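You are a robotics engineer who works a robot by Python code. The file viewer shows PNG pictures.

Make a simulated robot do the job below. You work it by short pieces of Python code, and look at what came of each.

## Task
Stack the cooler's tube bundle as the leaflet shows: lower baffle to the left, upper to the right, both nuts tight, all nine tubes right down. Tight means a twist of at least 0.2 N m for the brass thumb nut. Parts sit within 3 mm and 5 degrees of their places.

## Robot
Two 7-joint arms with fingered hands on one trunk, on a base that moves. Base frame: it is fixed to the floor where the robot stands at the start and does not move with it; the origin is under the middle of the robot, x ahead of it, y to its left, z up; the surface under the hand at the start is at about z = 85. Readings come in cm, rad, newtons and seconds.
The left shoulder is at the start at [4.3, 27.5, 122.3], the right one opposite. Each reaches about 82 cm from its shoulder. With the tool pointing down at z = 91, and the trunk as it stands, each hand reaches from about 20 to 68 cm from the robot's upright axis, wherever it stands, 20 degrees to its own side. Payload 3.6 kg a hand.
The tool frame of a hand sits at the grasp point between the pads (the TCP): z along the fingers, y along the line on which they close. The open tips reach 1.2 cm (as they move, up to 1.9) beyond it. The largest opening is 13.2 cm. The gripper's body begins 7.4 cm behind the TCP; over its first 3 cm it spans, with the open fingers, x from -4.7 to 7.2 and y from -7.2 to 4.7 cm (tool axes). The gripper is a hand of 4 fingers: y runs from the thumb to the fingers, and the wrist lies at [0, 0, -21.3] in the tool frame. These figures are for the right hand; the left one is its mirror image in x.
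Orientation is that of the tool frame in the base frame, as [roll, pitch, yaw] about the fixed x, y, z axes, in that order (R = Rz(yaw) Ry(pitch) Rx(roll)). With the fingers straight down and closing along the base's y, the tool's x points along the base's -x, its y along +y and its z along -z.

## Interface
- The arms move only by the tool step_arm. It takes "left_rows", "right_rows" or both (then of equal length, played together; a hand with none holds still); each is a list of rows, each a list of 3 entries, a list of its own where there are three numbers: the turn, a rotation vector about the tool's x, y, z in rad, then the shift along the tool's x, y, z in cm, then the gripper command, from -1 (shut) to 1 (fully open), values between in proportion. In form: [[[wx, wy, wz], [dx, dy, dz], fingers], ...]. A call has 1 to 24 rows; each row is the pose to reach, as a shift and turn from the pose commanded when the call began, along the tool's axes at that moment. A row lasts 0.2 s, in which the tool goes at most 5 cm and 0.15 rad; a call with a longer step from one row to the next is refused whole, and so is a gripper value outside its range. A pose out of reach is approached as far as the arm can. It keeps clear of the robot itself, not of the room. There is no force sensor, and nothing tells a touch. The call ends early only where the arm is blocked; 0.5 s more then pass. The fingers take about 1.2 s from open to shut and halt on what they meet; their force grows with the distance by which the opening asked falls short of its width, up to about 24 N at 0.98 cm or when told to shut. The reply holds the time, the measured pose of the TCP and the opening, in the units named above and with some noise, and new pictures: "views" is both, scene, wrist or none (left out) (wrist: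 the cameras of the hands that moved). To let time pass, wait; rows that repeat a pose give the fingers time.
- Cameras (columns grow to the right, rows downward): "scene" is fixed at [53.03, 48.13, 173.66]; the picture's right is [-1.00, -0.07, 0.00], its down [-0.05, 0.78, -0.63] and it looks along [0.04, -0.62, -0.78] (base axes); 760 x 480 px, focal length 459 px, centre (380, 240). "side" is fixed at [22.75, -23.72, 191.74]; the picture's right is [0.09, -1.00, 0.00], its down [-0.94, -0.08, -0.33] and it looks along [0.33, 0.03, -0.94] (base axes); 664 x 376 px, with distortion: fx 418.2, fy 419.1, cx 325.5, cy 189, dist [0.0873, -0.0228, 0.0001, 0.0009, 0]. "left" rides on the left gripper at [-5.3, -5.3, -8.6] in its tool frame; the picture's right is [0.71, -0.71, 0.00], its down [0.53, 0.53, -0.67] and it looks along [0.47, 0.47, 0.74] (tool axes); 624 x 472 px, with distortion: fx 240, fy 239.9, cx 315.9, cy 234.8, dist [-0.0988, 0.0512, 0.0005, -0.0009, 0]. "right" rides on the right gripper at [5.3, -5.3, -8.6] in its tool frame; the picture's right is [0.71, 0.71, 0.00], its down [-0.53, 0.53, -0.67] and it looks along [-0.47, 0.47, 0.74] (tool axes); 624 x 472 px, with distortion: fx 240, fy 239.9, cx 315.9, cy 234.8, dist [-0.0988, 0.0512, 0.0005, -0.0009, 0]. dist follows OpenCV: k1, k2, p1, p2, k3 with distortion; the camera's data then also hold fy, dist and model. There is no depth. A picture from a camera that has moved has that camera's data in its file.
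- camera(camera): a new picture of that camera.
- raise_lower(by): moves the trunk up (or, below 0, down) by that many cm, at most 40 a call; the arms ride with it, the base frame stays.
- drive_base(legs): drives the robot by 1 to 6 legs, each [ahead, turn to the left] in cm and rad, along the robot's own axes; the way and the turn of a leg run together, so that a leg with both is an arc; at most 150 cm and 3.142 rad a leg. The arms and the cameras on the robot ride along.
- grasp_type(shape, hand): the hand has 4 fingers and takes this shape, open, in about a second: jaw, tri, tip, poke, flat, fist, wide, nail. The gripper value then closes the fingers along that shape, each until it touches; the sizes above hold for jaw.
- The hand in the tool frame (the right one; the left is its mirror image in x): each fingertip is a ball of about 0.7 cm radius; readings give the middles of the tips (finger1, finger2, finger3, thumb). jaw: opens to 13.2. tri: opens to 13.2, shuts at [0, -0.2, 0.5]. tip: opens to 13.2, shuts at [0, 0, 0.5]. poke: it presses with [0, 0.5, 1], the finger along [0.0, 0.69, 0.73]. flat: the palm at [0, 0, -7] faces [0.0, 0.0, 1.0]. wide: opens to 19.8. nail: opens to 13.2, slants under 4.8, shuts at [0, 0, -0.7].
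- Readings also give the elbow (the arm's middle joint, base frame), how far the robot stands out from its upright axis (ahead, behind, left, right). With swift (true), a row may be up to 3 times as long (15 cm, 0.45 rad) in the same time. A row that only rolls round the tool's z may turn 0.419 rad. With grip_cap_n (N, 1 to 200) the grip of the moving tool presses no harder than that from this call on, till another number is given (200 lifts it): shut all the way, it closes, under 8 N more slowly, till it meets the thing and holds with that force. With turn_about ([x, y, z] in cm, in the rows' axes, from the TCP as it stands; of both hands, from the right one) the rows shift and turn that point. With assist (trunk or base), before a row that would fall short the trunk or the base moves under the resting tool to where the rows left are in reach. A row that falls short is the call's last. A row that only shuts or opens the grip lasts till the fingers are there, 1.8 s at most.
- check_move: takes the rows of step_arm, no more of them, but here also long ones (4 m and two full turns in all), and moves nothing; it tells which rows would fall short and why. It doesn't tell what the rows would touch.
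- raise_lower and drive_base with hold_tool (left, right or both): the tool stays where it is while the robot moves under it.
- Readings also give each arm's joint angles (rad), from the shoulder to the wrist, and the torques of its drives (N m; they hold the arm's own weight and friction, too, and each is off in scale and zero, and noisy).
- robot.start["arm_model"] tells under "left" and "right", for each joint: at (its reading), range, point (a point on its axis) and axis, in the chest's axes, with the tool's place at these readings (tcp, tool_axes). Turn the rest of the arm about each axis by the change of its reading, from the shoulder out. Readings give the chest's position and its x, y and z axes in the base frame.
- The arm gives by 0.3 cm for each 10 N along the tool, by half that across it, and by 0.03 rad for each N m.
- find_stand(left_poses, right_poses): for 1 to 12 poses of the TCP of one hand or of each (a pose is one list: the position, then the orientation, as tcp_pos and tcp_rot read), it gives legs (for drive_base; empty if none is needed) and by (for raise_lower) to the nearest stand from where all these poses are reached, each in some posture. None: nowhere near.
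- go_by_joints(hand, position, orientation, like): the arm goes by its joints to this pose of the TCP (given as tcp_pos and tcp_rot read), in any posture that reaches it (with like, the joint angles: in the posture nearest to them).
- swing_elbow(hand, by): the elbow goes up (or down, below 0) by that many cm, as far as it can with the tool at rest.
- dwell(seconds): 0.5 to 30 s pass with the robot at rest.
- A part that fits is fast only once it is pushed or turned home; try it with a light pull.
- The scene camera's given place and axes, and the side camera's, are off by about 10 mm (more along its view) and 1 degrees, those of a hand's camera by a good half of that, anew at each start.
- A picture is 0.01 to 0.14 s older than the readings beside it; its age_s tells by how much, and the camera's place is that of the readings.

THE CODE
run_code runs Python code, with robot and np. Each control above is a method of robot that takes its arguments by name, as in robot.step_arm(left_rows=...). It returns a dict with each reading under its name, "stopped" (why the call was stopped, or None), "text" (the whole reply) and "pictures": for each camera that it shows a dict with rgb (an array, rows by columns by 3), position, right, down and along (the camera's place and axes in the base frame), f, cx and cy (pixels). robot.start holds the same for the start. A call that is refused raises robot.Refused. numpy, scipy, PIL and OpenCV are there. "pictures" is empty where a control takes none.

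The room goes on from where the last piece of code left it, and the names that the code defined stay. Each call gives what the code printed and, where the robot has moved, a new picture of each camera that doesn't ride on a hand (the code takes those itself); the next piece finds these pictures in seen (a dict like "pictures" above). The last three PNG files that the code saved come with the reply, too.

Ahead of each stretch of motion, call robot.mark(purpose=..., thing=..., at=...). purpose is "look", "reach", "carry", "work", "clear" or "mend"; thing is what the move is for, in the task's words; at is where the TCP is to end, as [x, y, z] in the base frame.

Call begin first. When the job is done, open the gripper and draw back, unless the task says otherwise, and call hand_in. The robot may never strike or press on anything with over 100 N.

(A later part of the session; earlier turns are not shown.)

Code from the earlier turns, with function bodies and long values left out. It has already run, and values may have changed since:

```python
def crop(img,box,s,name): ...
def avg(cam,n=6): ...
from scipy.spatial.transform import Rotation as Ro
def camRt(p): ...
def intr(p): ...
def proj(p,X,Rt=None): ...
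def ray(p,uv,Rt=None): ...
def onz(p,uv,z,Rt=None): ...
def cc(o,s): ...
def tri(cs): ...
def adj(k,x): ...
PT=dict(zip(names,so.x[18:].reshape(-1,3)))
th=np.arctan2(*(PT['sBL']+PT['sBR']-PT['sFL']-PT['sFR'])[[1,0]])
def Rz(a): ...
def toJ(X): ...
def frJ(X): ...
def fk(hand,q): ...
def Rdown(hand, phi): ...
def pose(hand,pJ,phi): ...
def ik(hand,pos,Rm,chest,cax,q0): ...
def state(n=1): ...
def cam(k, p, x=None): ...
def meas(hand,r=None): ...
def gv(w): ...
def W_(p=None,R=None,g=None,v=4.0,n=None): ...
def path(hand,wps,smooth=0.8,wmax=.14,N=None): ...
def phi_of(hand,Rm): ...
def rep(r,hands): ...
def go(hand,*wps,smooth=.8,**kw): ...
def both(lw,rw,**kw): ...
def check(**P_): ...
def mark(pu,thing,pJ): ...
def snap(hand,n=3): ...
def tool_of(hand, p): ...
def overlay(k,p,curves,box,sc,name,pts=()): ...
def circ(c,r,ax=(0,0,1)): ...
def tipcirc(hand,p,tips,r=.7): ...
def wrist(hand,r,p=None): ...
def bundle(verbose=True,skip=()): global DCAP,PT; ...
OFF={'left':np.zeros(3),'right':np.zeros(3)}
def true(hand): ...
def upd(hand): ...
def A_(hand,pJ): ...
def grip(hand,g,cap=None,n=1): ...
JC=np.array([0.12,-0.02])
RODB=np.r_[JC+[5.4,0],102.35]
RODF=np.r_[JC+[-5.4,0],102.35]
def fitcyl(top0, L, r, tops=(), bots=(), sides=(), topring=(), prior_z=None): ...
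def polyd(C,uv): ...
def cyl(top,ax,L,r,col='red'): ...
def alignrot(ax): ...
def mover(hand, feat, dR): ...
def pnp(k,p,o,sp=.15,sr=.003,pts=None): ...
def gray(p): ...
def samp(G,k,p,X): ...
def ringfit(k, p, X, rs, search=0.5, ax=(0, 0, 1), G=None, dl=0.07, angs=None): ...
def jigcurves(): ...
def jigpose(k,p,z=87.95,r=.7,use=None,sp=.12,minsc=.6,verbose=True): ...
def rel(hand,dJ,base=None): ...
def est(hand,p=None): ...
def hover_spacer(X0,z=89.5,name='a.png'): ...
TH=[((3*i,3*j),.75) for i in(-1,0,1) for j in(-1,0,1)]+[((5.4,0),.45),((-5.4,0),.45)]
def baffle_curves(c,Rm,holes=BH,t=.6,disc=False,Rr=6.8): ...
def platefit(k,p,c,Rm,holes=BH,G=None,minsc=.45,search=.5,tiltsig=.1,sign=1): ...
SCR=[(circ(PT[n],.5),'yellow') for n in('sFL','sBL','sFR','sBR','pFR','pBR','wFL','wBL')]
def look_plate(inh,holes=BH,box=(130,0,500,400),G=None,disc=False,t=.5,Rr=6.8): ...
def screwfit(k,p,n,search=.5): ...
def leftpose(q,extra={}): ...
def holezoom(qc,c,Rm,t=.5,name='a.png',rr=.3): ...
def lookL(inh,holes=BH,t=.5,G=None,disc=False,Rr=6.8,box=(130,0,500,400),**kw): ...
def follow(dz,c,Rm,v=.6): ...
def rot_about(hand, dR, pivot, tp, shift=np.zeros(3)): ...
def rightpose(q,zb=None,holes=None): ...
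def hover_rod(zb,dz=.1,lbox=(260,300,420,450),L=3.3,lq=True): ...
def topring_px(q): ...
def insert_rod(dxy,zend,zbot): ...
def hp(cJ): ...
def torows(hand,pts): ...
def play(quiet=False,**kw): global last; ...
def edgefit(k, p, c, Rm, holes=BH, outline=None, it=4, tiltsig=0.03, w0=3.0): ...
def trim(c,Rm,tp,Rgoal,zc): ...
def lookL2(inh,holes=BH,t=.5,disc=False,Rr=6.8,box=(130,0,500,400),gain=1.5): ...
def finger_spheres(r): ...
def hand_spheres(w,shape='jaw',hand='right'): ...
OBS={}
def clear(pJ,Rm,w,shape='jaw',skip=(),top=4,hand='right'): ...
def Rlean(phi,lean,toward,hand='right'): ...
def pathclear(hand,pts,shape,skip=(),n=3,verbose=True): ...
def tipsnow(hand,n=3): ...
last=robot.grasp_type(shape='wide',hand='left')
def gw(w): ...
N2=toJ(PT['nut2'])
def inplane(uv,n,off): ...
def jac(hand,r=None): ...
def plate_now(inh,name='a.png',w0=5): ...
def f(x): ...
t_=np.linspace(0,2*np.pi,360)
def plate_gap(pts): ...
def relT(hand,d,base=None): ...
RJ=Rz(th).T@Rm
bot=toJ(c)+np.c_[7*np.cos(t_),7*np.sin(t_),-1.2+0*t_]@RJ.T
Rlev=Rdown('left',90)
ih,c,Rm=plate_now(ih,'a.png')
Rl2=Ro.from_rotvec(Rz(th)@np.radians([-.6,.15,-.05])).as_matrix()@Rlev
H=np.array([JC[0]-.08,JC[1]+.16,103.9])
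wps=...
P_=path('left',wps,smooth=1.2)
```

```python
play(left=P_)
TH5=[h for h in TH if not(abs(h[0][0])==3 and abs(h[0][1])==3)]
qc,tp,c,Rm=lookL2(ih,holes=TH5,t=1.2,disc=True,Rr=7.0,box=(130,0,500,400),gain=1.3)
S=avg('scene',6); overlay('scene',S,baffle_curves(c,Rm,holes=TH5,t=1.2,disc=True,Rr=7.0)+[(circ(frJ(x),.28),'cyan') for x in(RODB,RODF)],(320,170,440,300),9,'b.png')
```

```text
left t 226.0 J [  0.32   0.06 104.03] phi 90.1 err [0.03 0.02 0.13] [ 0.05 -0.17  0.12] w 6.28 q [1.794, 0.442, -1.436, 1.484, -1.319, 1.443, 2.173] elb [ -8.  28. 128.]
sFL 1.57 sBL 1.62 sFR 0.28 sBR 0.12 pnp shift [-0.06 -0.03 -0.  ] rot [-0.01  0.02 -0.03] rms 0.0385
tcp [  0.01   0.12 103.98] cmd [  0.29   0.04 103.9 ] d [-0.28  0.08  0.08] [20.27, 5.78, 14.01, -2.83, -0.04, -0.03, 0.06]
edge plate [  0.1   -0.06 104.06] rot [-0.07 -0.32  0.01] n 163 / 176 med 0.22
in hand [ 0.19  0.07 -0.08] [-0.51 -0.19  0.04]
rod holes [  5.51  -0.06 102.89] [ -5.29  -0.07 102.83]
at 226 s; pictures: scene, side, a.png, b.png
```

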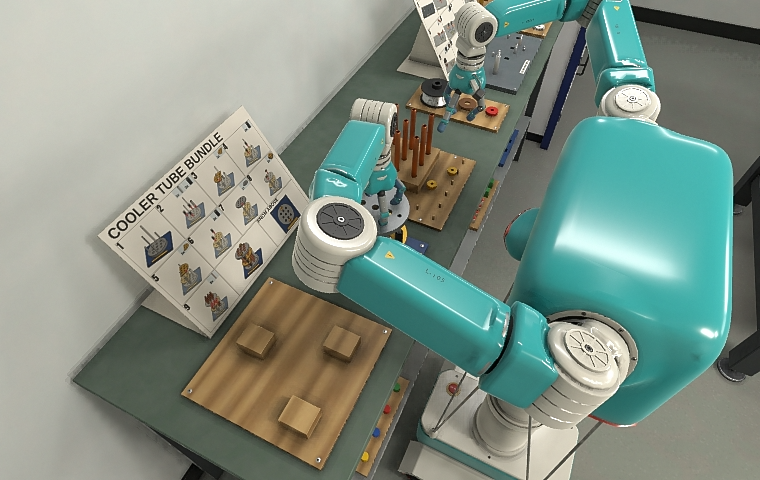

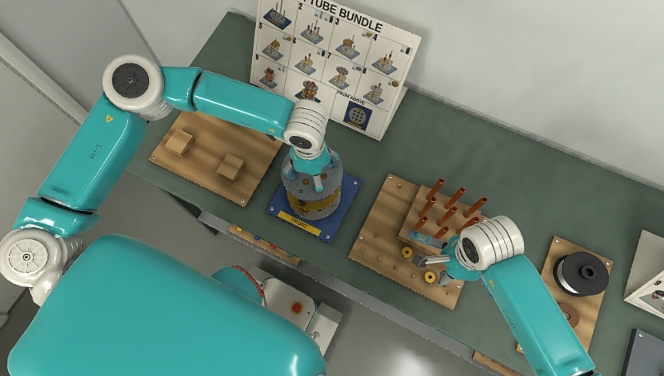

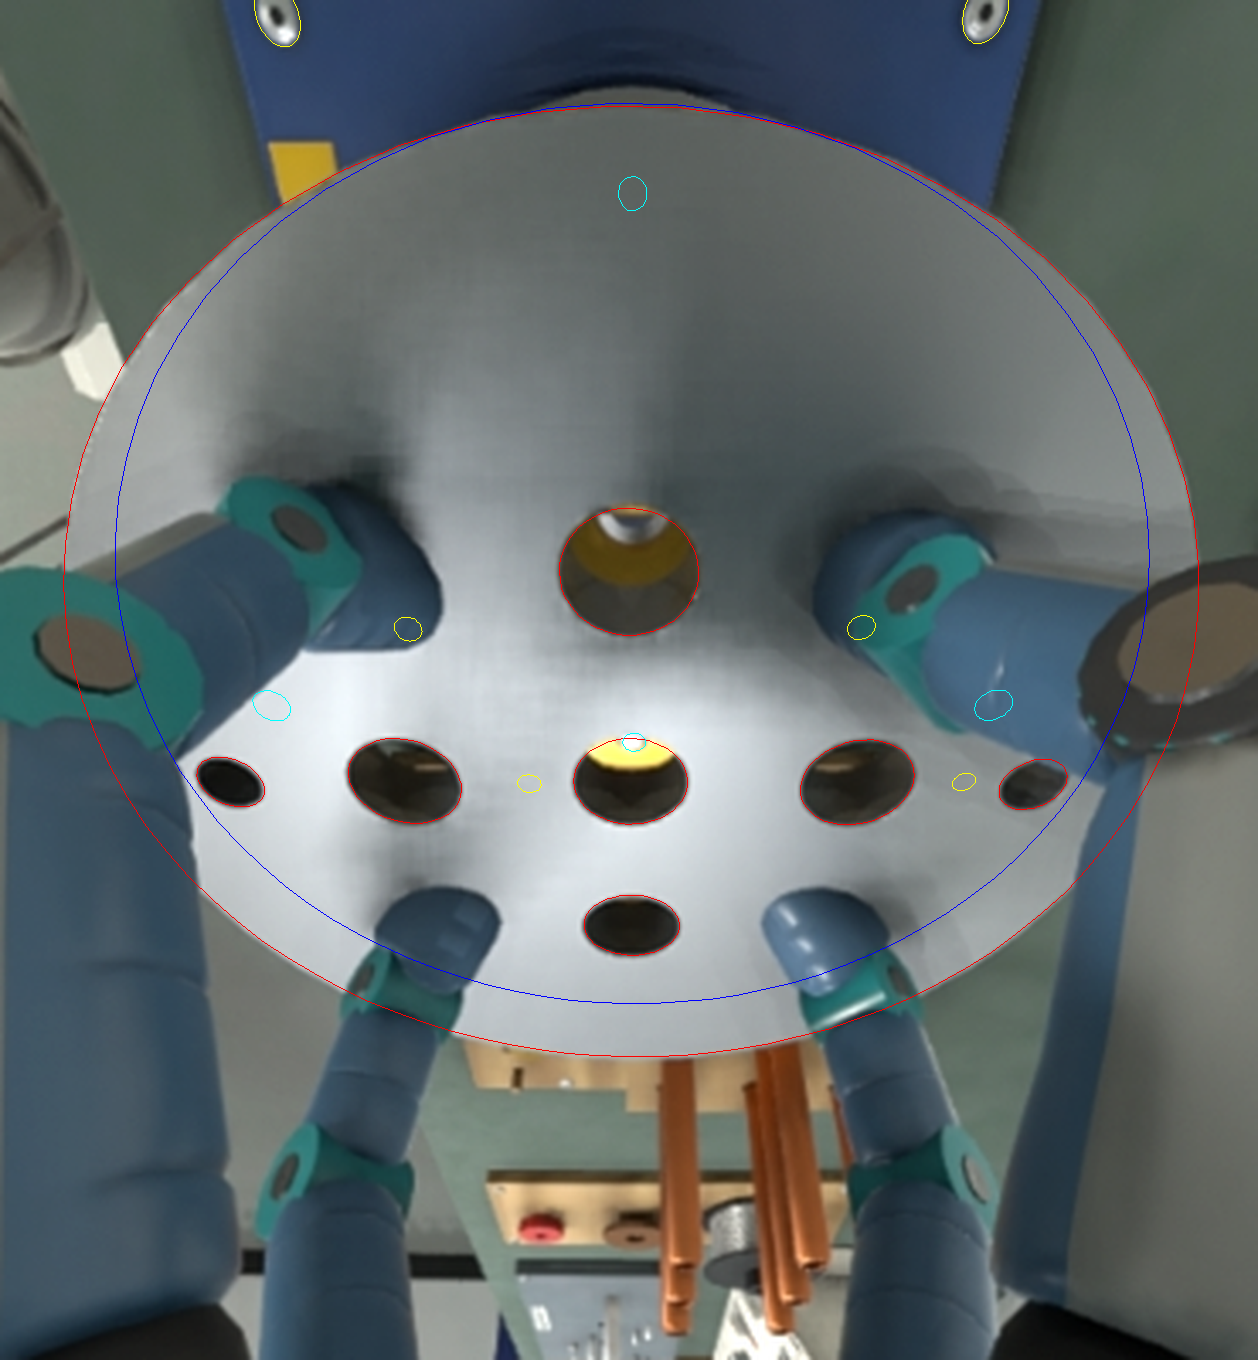

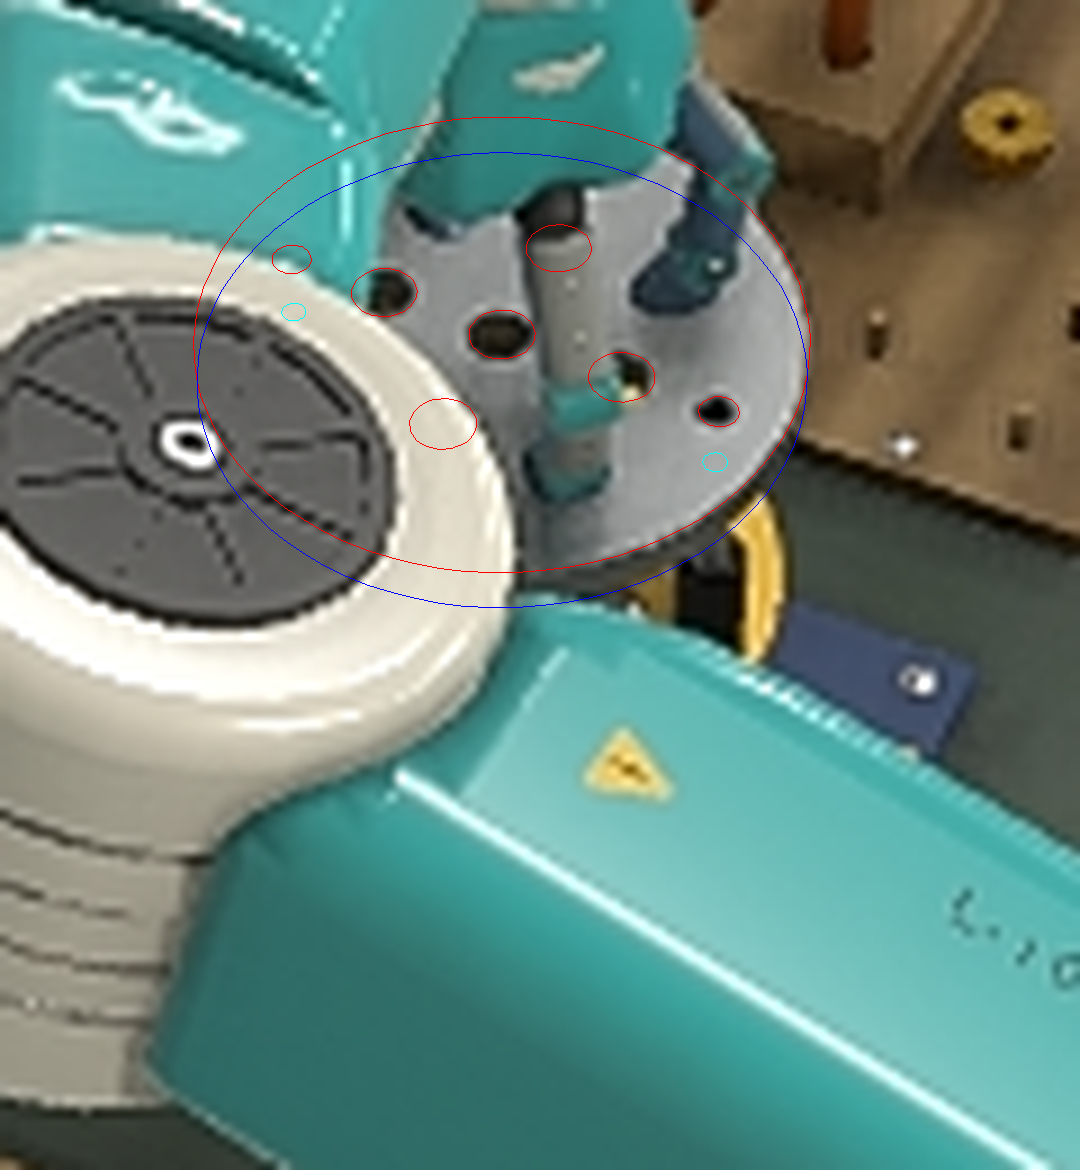

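```python
ih=(tool_of('left',qc)[1].T@(c-tp),tool_of('left',qc)[1].T@Rm)
dR=Ro.from_rotvec(Rz(th)@np.radians([0,.22,0])).as_matrix()
pn,Rn=rot_about('left',dR,c,tp,shift=Rz(th)@np.array([.015,.045,0]))
go('left',W_(rel('left',[0,0,-.2],pn),Rn,n=1),W_(rel('left',[0,0,-1.05],pn),v=.3),smooth=.6)
qc,tp,c,Rm=lookL2(ih,holes=TH5,t=1.2,disc=True,Rr=7.0,box=(130,0,500,400),gain=1.3)
```

```text
left t 227.7 J [  0.3    0.14 102.88] phi 90.2 err [-0.    0.05  0.03] [0.09 0.06 0.23] w 6.28 q [1.778, 0.438, -1.447, 1.489, -1.33, 1.429, 2.175] elb [ -8.  28. 128.]
sFL 1.59 sBL 1.66 sFR 0.29 sBR 0.19 pnp shift [-0.1   0.02  0.01] rot [ 0.    0.03 -0.06] rms 0.0595
tcp [ -0.05   0.21 102.91] cmd [  0.3    0.08 102.85] d [-0.36  0.12  0.06] [19.9, 5.25, 13.48, -2.78, -0.06, 0.19, 0.03]
edge plate [  0.04   0.03 102.99] rot [-0.09 -0.07  0.05] n 162 / 176 med 0.22
in hand [ 0.19  0.06 -0.08] [-0.03 -0.03  0.  ]
rod holes [  5.44   0.04 101.8 ] [ -5.36   0.03 101.79]
at 228 s; pictures: scene, side, a.png
```

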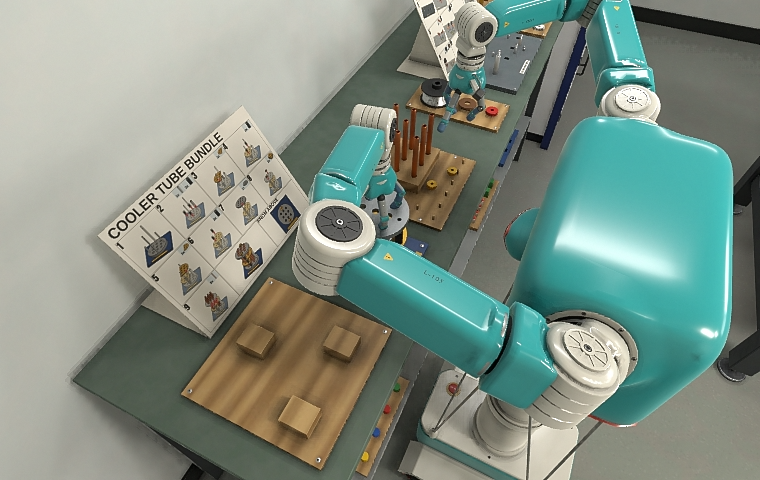

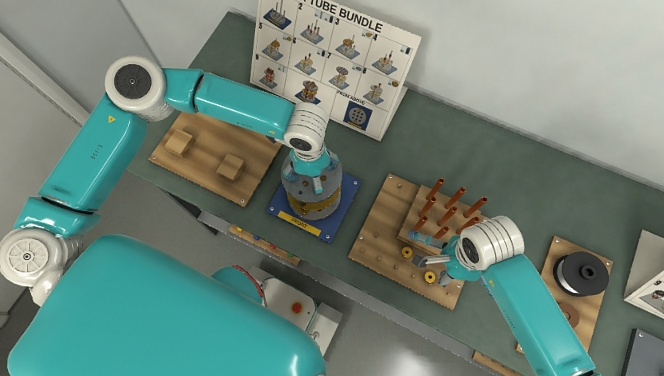

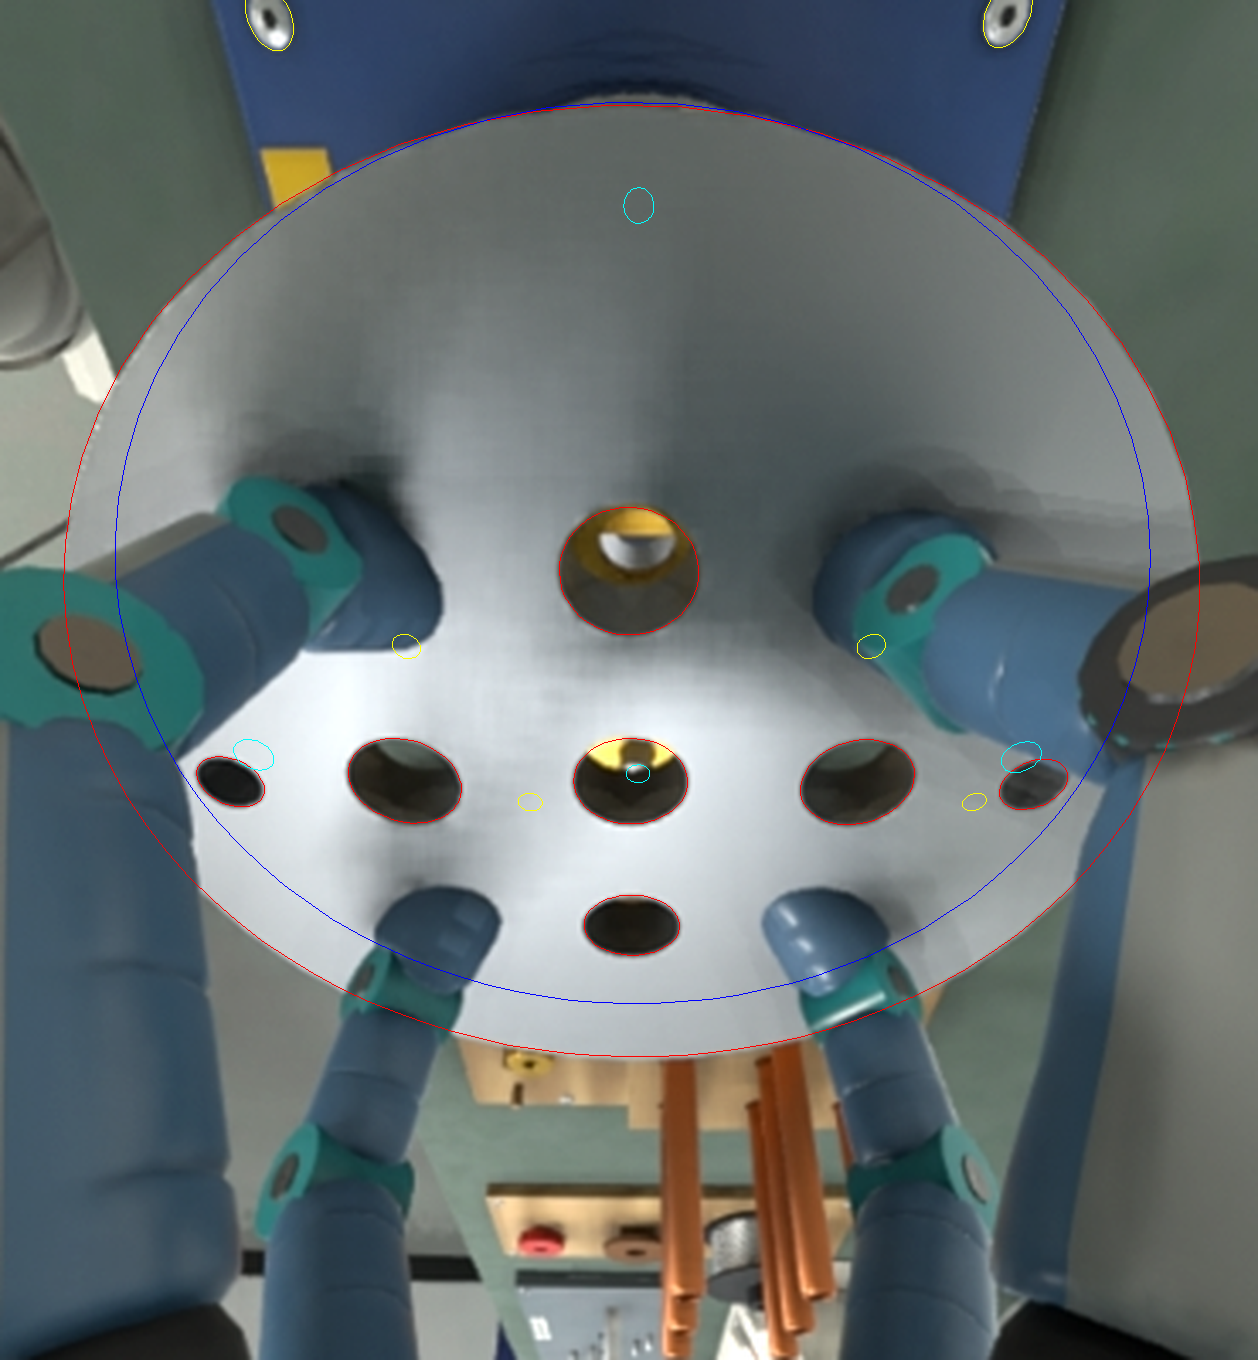

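```python
go('left',W_(rel('left',[.07,-.04,-1.25]),v=.35),smooth=.6)
qc,tp,c,Rm=lookL2(ih,holes=[h for h in TH5 if h[1]>.6],t=1.2,disc=True,Rr=7.0,box=(130,0,500,400),gain=1.3)
q2=dict(qc); q2['rgb']=np.clip(qc['rgb']*1.1,0,255).astype(np.uint8)
cv_=baffle_curves(c,Rm,holes=TH5,t=1.2,disc=True,Rr=7.0)+[(circ(frJ(x),.3),'cyan') for x in(RODB,RODF)]
overlay('left',q2,cv_,(170,205,230,265),12,'b.png'); overlay('left',q2,cv_,(405,205,465,265),12,'c.png')
```

```text
left t 229.2 J [  0.31   0.09 101.72] phi 90.1 err [-0.06  0.04  0.12] [ 0.01 -0.02  0.12] w 6.28 q [1.759, 0.428, -1.463, 1.487, -1.349, 1.41, 2.175] elb [ -8.  28. 127.]
sFL 1.55 sBL 1.48 sFR 0.22 sBR 0.23 pnp shift [-0.1  -0.   -0.03] rot [-0.    0.03 -0.16] rms 0.1085
tcp [  0.01   0.16 101.6 ] cmd [  0.37   0.04 101.6 ] d [-0.37  0.12 -0.  ] [20.23, 6.32, 13.53, -2.61, -0.17, -0.06, 0.0]
edge plate [  0.1   -0.02 101.67] rot [-0.24  0.08 -0.17] n 134 / 140 med 0.2
in hand [ 0.19  0.07 -0.06] [-0.18  0.12 -0.05]
rod holes [  5.5   -0.04 100.46] [ -5.3   -0.01 100.47]
at 229 s; pictures: scene, side, a.png, b.png, c.png
```

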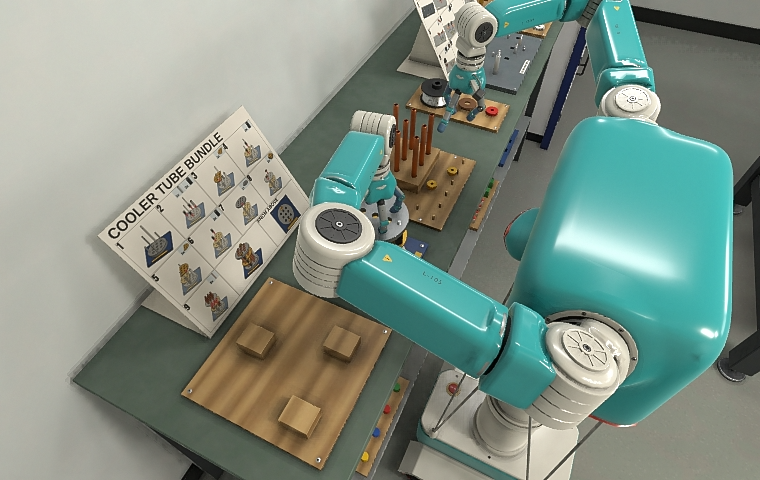

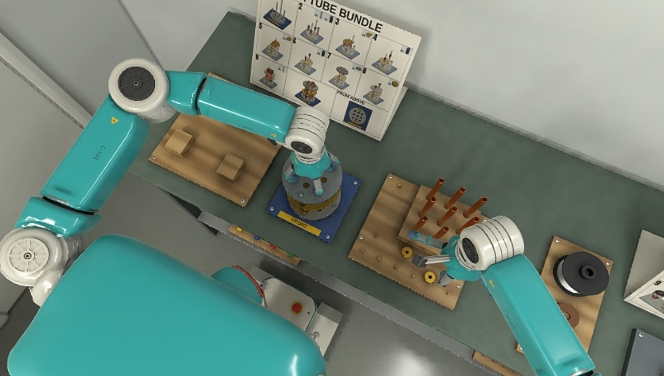

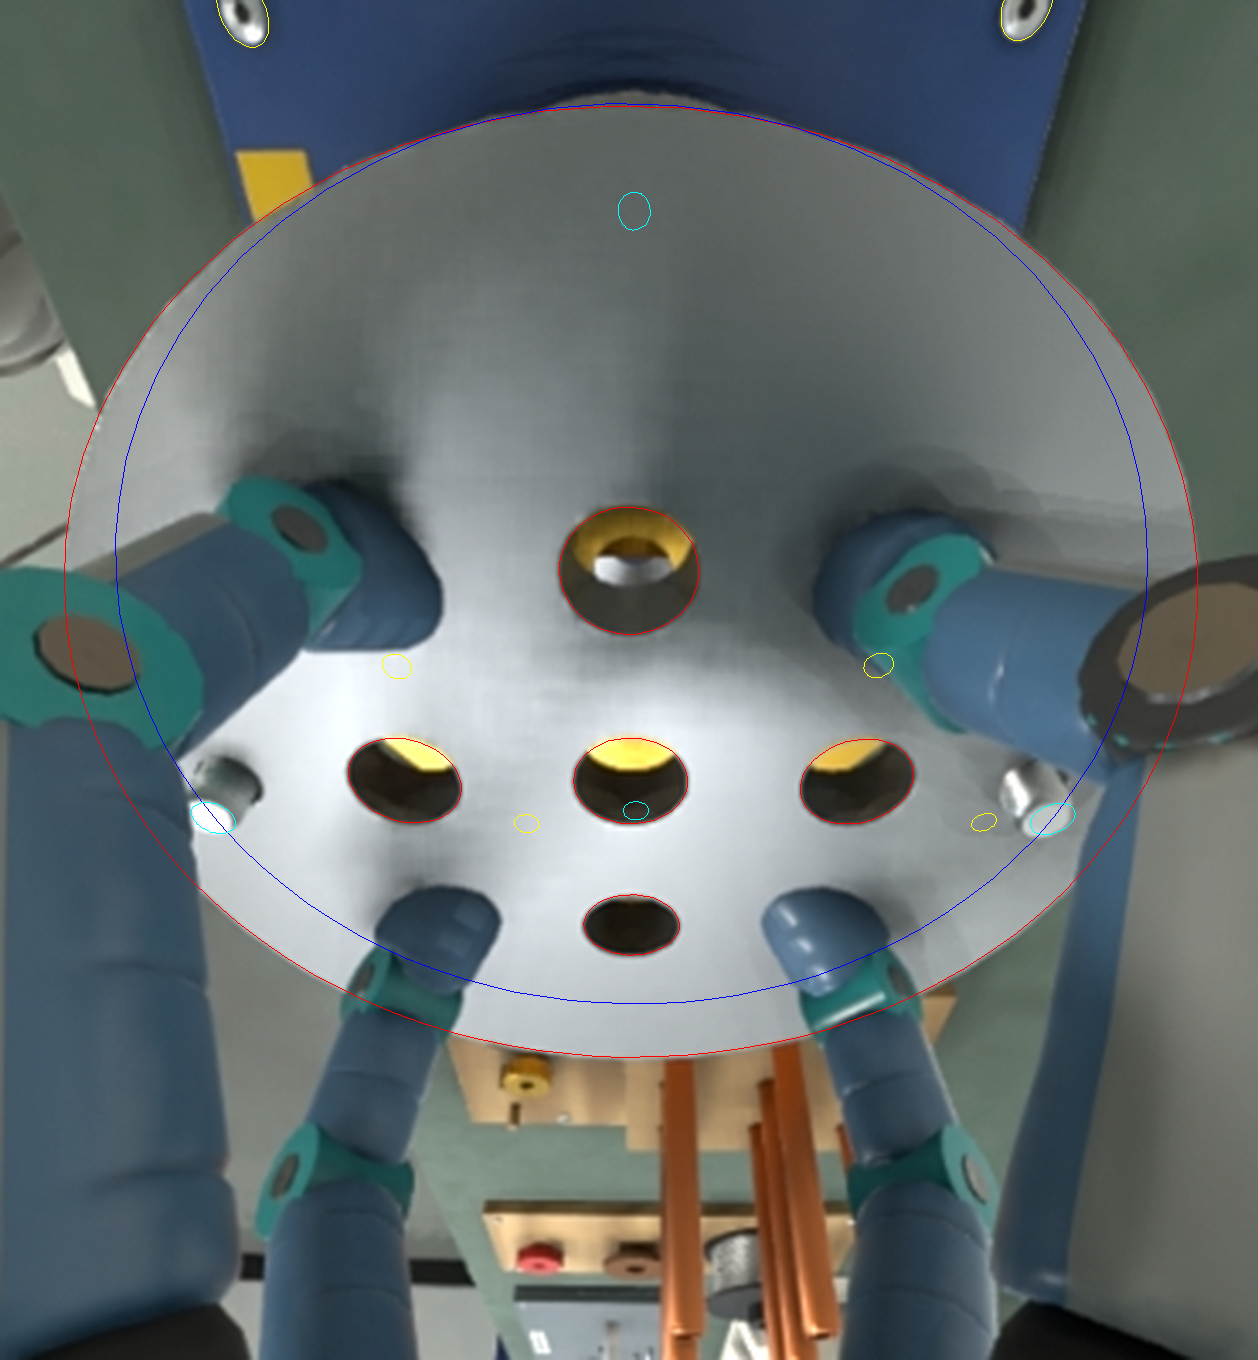

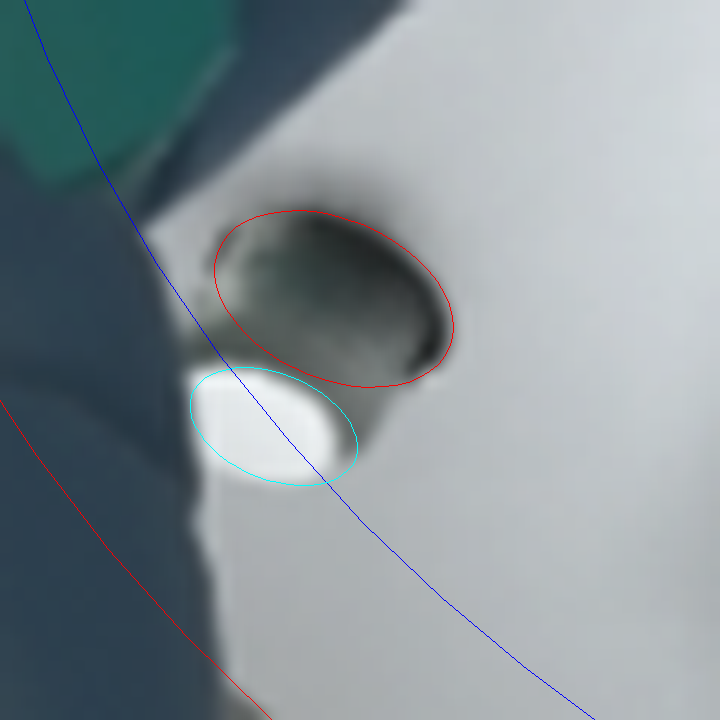

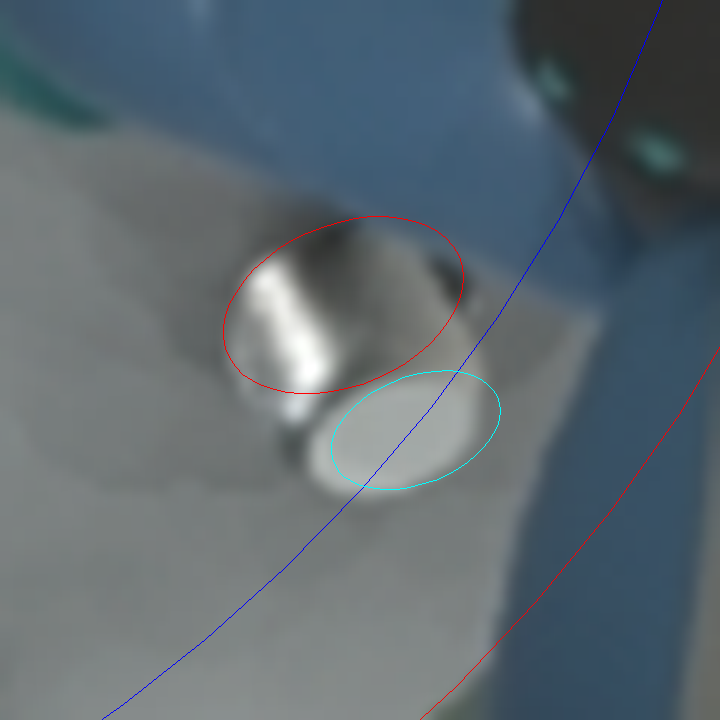

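```python
go('left',W_(rel('left',[-.055,-.015,-.03]),n=1),W_(rel('left',[-.055,-.015,-.6]),v=.25),smooth=.5)
H9=[h for h in TH5 if h[1]>.6]
qc,tp,c,Rm=lookL2(ih,holes=H9,t=1.2,disc=True,Rr=7.0,box=(130,0,500,400),gain=1.3)
```

```text
left t 230.7 J [  0.33   0.08 100.97] phi 90.1 err [ 0.01  0.05 -0.03] [ 0.01 -0.02  0.12] w 6.23 q [1.751, 0.424, -1.47, 1.489, -1.358, 1.4, 2.18] elb [ -8.  28. 127.]
sFL 1.45 sBL 1.45 sFR 0.22 sBR 0.2 pnp shift [-0.06 -0.03 -0.02] rot [-0.01  0.02 -0.23] rms 0.11549999999999999
tcp [ -0.     0.14 100.96] cmd [  0.32   0.03 101.  ] d [-0.32  0.11 -0.04] [19.7, 5.53, 13.21, -2.42, -0.11, -0.07, 0.0]
edge plate [  0.09  -0.04 101.02] rot [-0.21  0.14 -0.17] n 135 / 140 med 0.2
in hand [ 0.19  0.06 -0.06] [-0.14  0.23 -0.09]
rod holes [ 5.49 -0.06 99.81] [-5.31 -0.03 99.83]
at 231 s; pictures: scene, side, a.png
```

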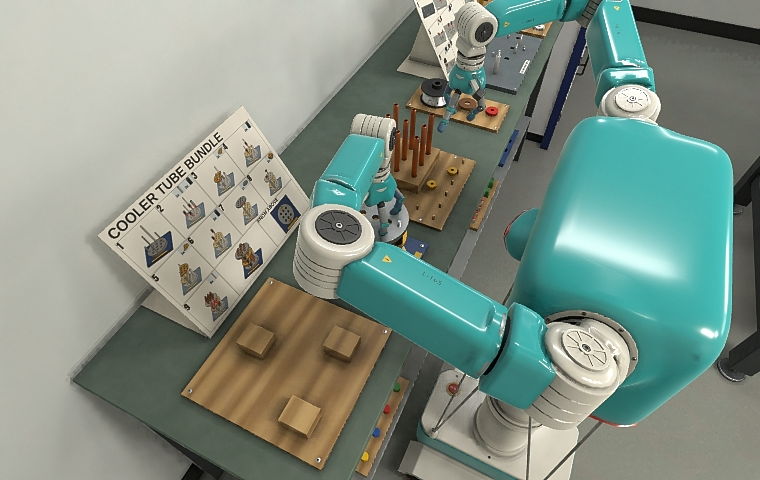

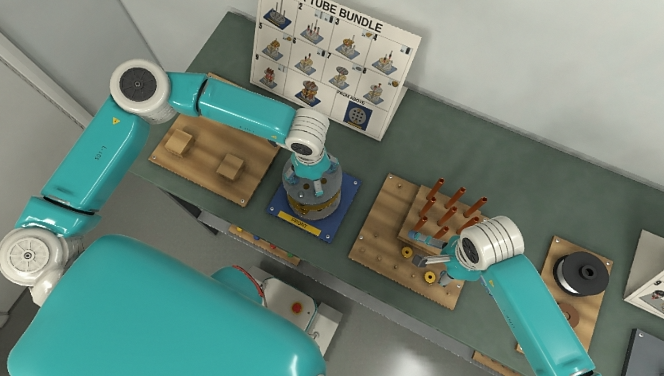

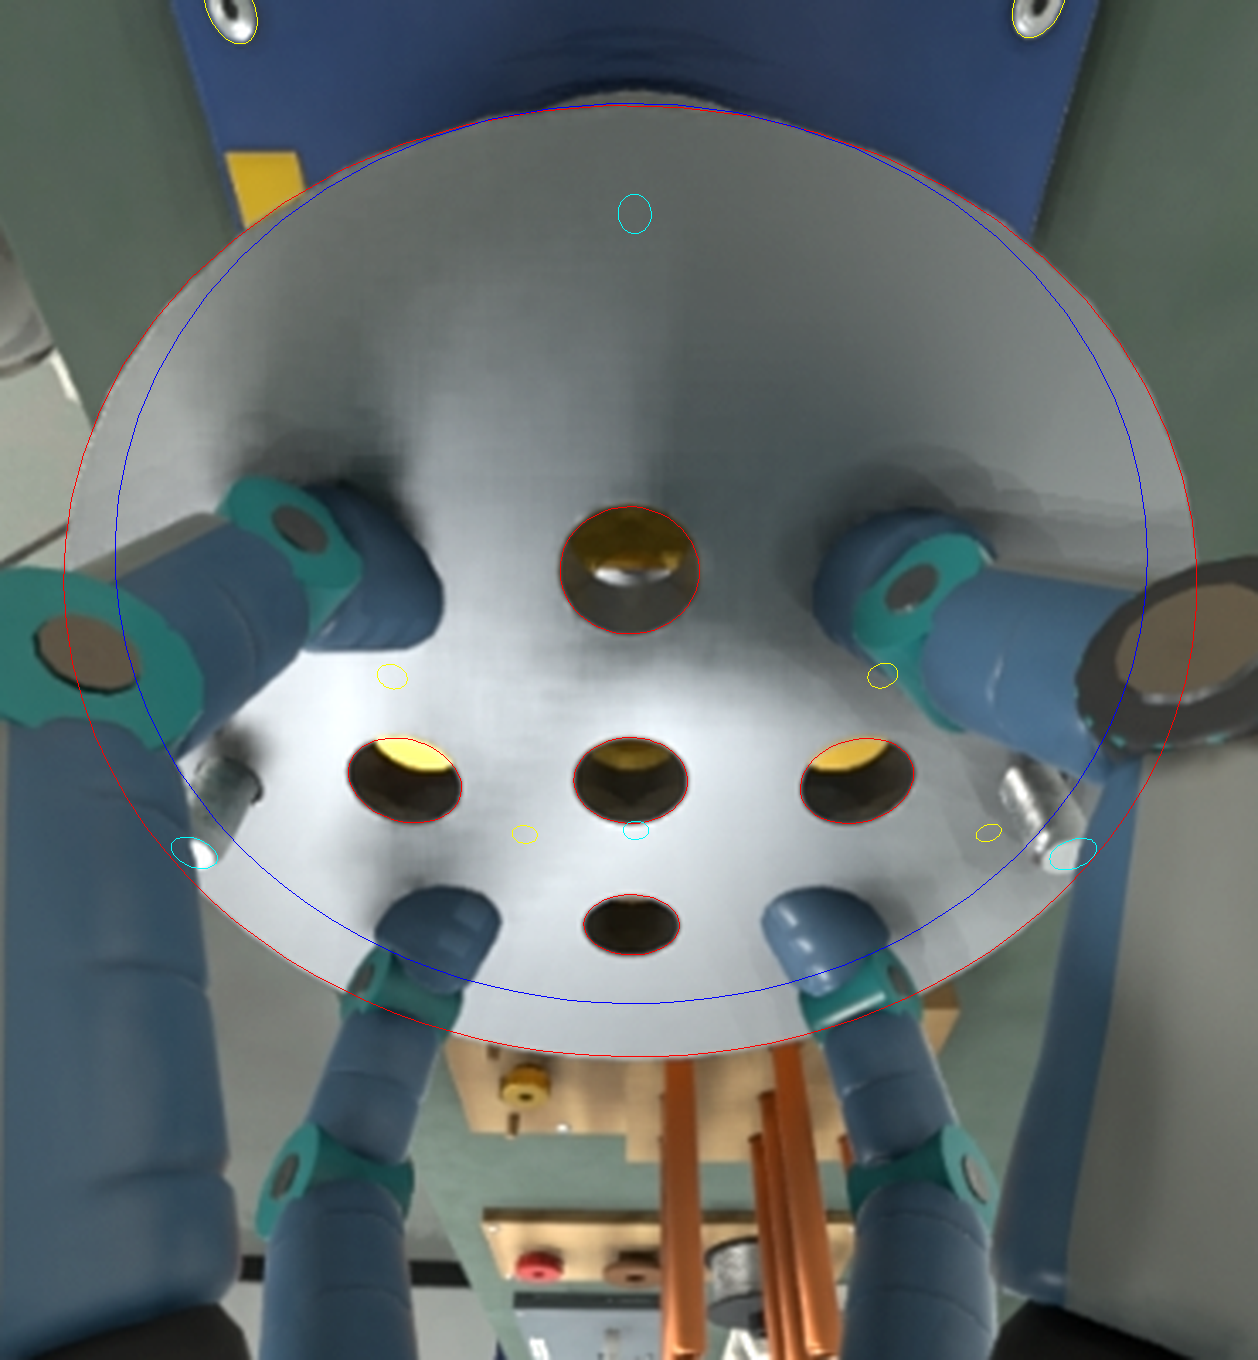

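```python
go('left',W_(rel('left',[0,0,-1.1]),v=.3),smooth=.5)
qc,tp,c,Rm=lookL2(ih,holes=H9,t=1.2,disc=True,Rr=7.0,box=(130,0,500,400),gain=1.3)
```

```text
left t 232.2 J [  0.19   0.05 100.22] phi 90.3 err [-0.13  0.02  0.32] [-0.03 -0.31  0.35] w 6.23 q [1.74, 0.421, -1.478, 1.492, -1.372, 1.388, 2.185] elb [ -8.  28. 126.]
sFL 1.44 sBL 1.45 sFR 0.02 sBR 0.1 pnp shift [-0.01 -0.01  0.12] rot [-0.    0.01 -0.11] rms 0.091
tcp [ -0.01   0.12 100.24] cmd [ 0.32  0.03 99.9 ] d [-0.33  0.09  0.34] [15.87, 3.35, 9.51, -1.22, 0.51, -0.09, -0.03]
edge plate [  0.09  -0.06 100.33] rot [ 0.31 -0.05  0.04] n 129 / 140 med 0.21
in hand [ 0.2   0.06 -0.09] [ 0.27  0.11 -0.05]
rod holes [ 5.49 -0.05 99.14] [-5.31 -0.06 99.13]
at 232 s; pictures: scene, side, a.png
```

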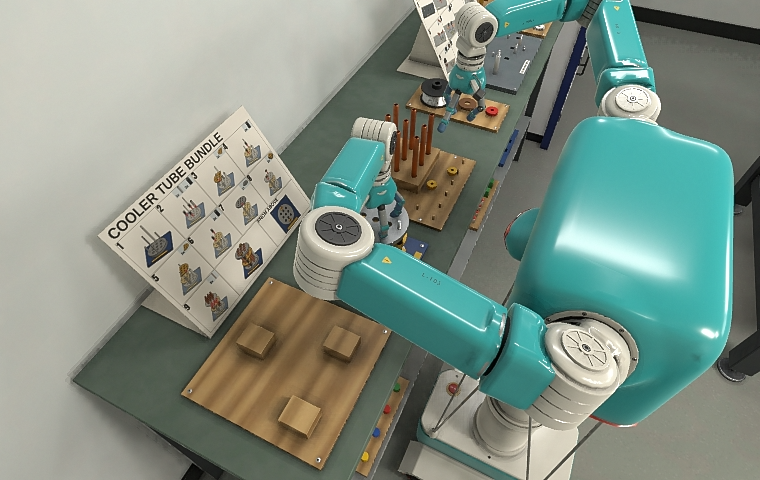

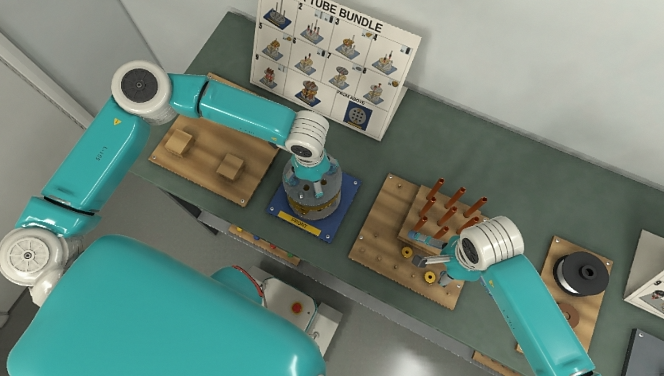

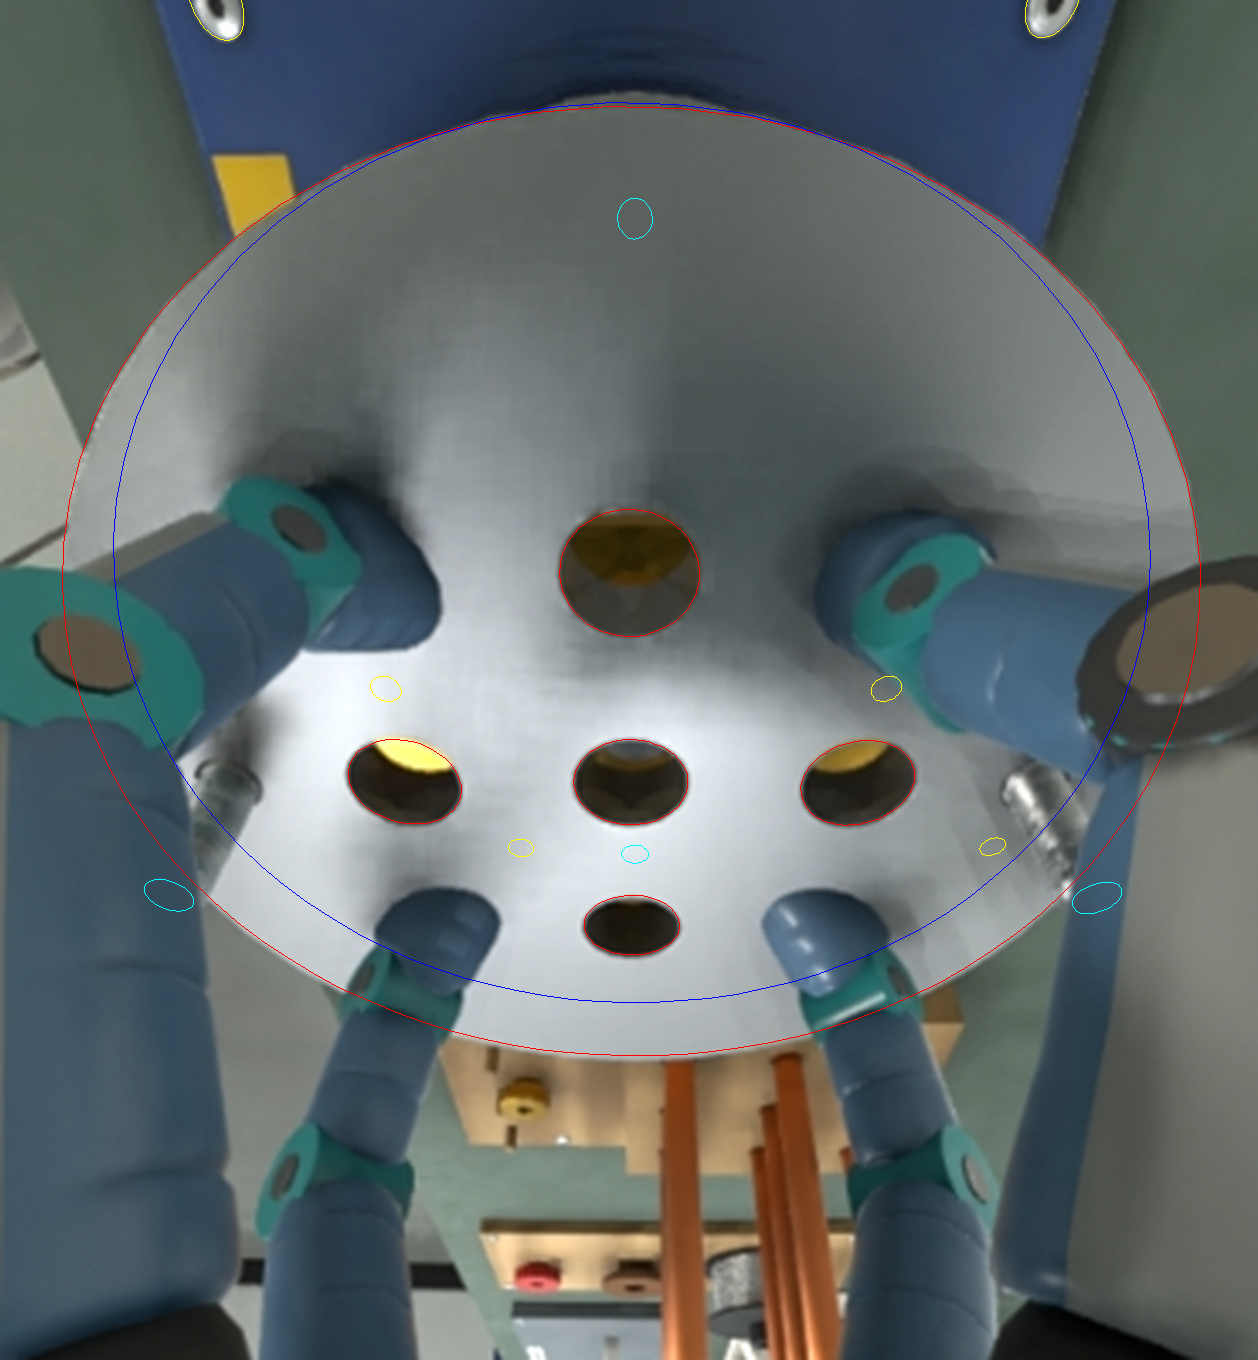

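```python
mark('clear','top tube sheet',[JC[0],JC[1],104])
cT=c.copy(); RT=Rm.copy()
go('left',W_(rel('left',[0,0,.15]),g=gw(7.1),n=2.5),W_(rel('left',[0,0,.6]),n=2),W_(rel('left',[0,0,2.2]),v=.7),smooth=.5)
q,m,Rt=est('left',snap('left',5)); qc=leftpose(q)
c,Rm=edgefit('left',qc,cT,RT,holes=H9,w0=5,it=5); print(last['left_joint torques'],last['left_fingertips'])
overlay('left',qc,baffle_curves(c,Rm,holes=TH,t=1.2,disc=True,Rr=7.0)+SCR+[(circ(frJ(x),.28),'cyan') for x in(RODB,RODF)],(130,0,500,400),3.2,'a.png')
```

```text
left t 234.9 J [  0.23  -0.08 102.17] phi 90.1 err [-0.09 -0.11  0.07] [ 0.01 -0.1   0.12] w 7.04 q [1.766, 0.428, -1.457, 1.484, -1.344, 1.415, 2.175] elb [ -8.  28. 127.]
sFL 1.47 sBL 1.47 sFR 0.61 sBR 0.41 pnp shift [-0.02 -0.03 -0.12] rot [ 0.07 -0.01 -0.08] rms 1.1095
edge plate [  0.08  -0.07 100.23] rot [ 0.63 -0.32  0.12] n 133 / 140 med 0.3
[14.48, 3.73, 7.54, -1.36, 0.0, -0.08, -0.05] [[-4.15, -0.03, 0.55], [0.06, 4.18, 0.48], [4.17, 0.01, 0.45], [0.01, -4.22, 0.39]]
at 235 s; pictures: scene, side, a.png
```

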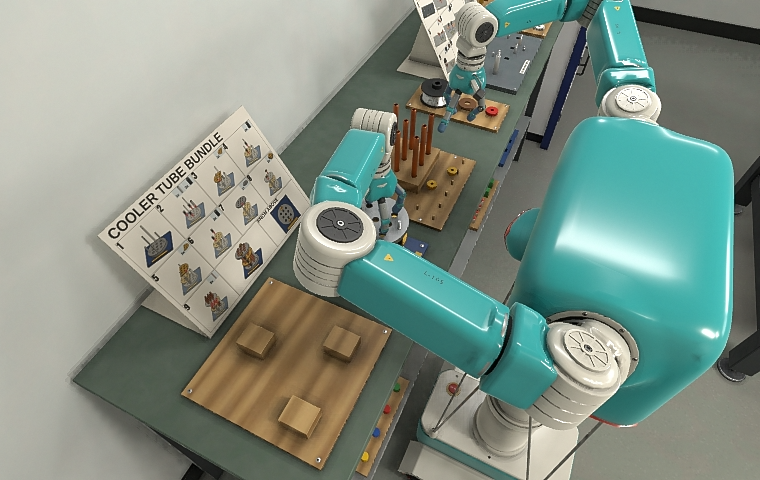

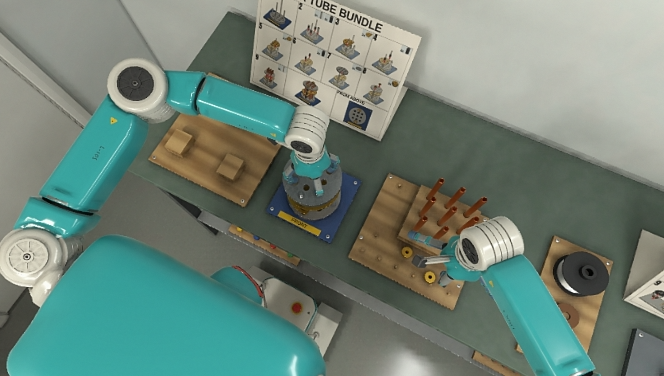

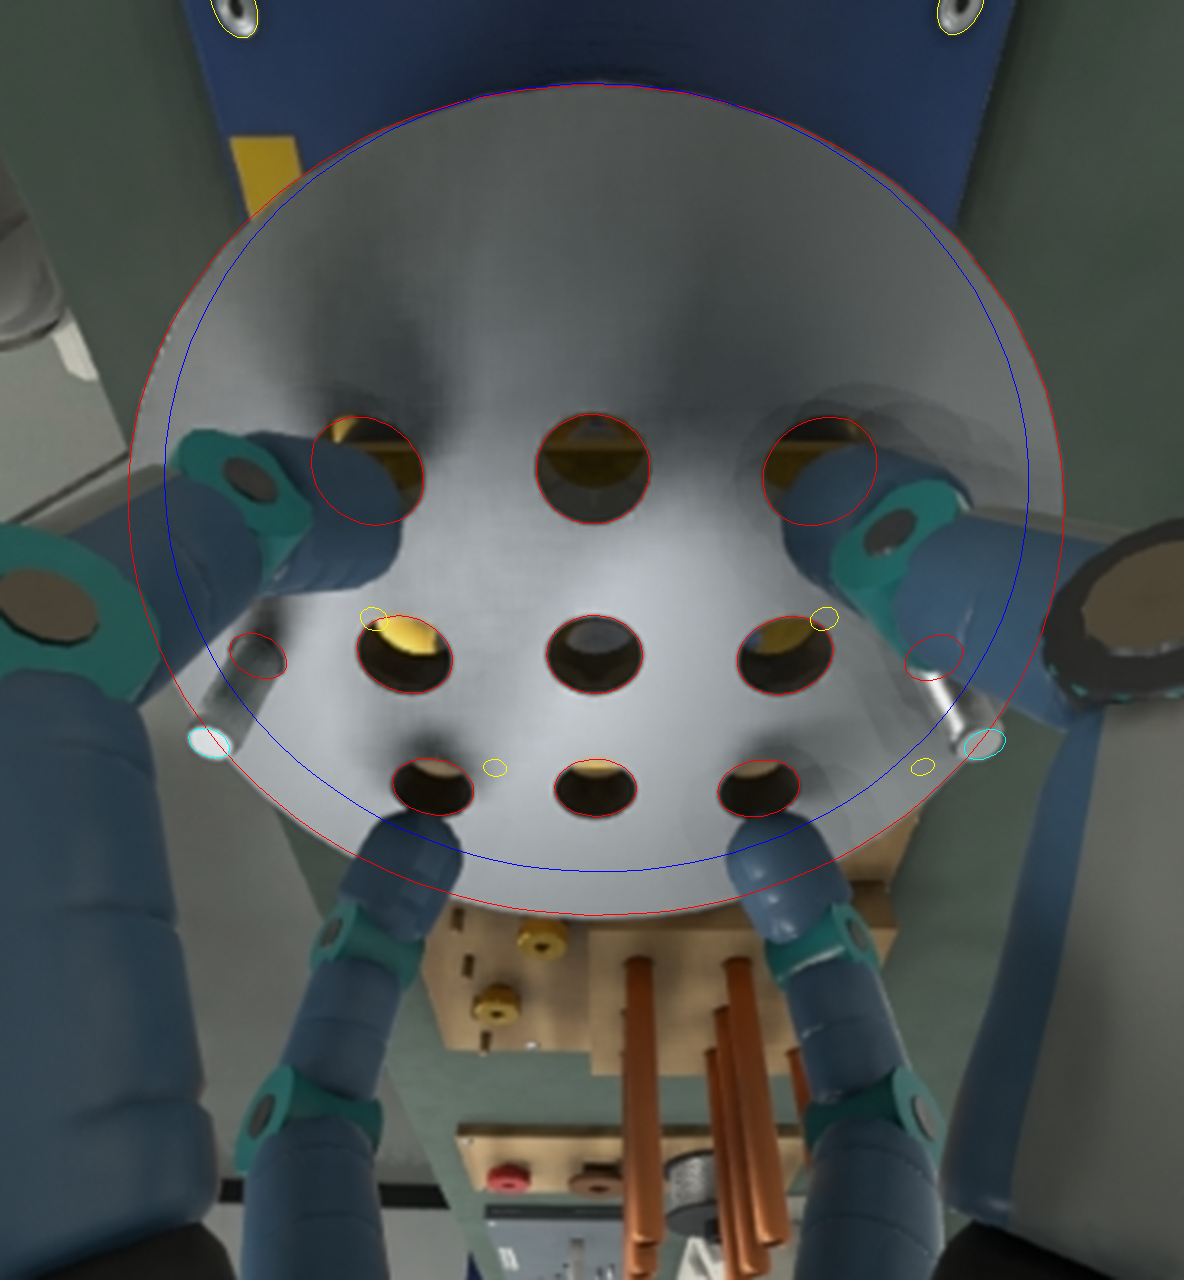

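```python
ZT=100.28
OBS['stack']=('cyl',JC[0],JC[1],7.0,85,ZT)
q,m,Rt=est('right',snap('right',5)); print('hand',toJ(m))
NU={}
for n in('nut1','nut2'):
    X,s_=ringfit('right',q,PT[n],[(.42,1)],search=.6); print(n,toJ(X),s_); NU[n]=X
cv_=sum([cyl(X,[0,0,1],1.5,1.45)+[(circ(X,.42),'red')] for X in NU.values()],[])
u0=proj(q,NU['nut2'],cam('right',q))[0]; print(u0)
overlay('right',q,cv_,(250,0,490,180),5,'a.png')
for phi in(110,117,124,131,138):
    print(phi,clear([N2[0],N2[1],87.45],Rdown('right',phi),3.8,'jaw',skip=('nut2',)))
```

```text
hand [ -5.84 -35.03 106.05]
nut1 [ -2.63 -27.64  87.67] 0.8999907655768361
nut2 [ -5.71 -34.95  87.67] 0.9708156532011872
[321.25 115.76]
110 [(0.14, 'tray', 'f+x'), (0.28, 'peg4', 'f-x'), (0.95, 'block', 'f+y'), (1.19, 'table', 'f+x')]
117 [(0.14, 'tray', 'f+x'), (0.53, 'peg4', 'f-x'), (0.78, 'block', 'f+y'), (1.19, 'table', 'f+x')]
124 [(0.14, 'tray', 'f+x'), (0.66, 'block', 'f+y'), (0.76, 'peg4', 'f-y'), (1.19, 'table', 'f+x')]
131 [(0.14, 'tray', 'f+x'), (0.51, 'peg4', 'f-y'), (0.59, 'block', 'f+y'), (0.83, 'peg3', 'f+x')]
138 [(0.14, 'tray', 'f+x'), (0.27, 'peg4', 'f-y'), (0.45, 'peg3', 'f+x'), (0.59, 'block', 'f+y')]
at 235 s; pictures: a.png
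```

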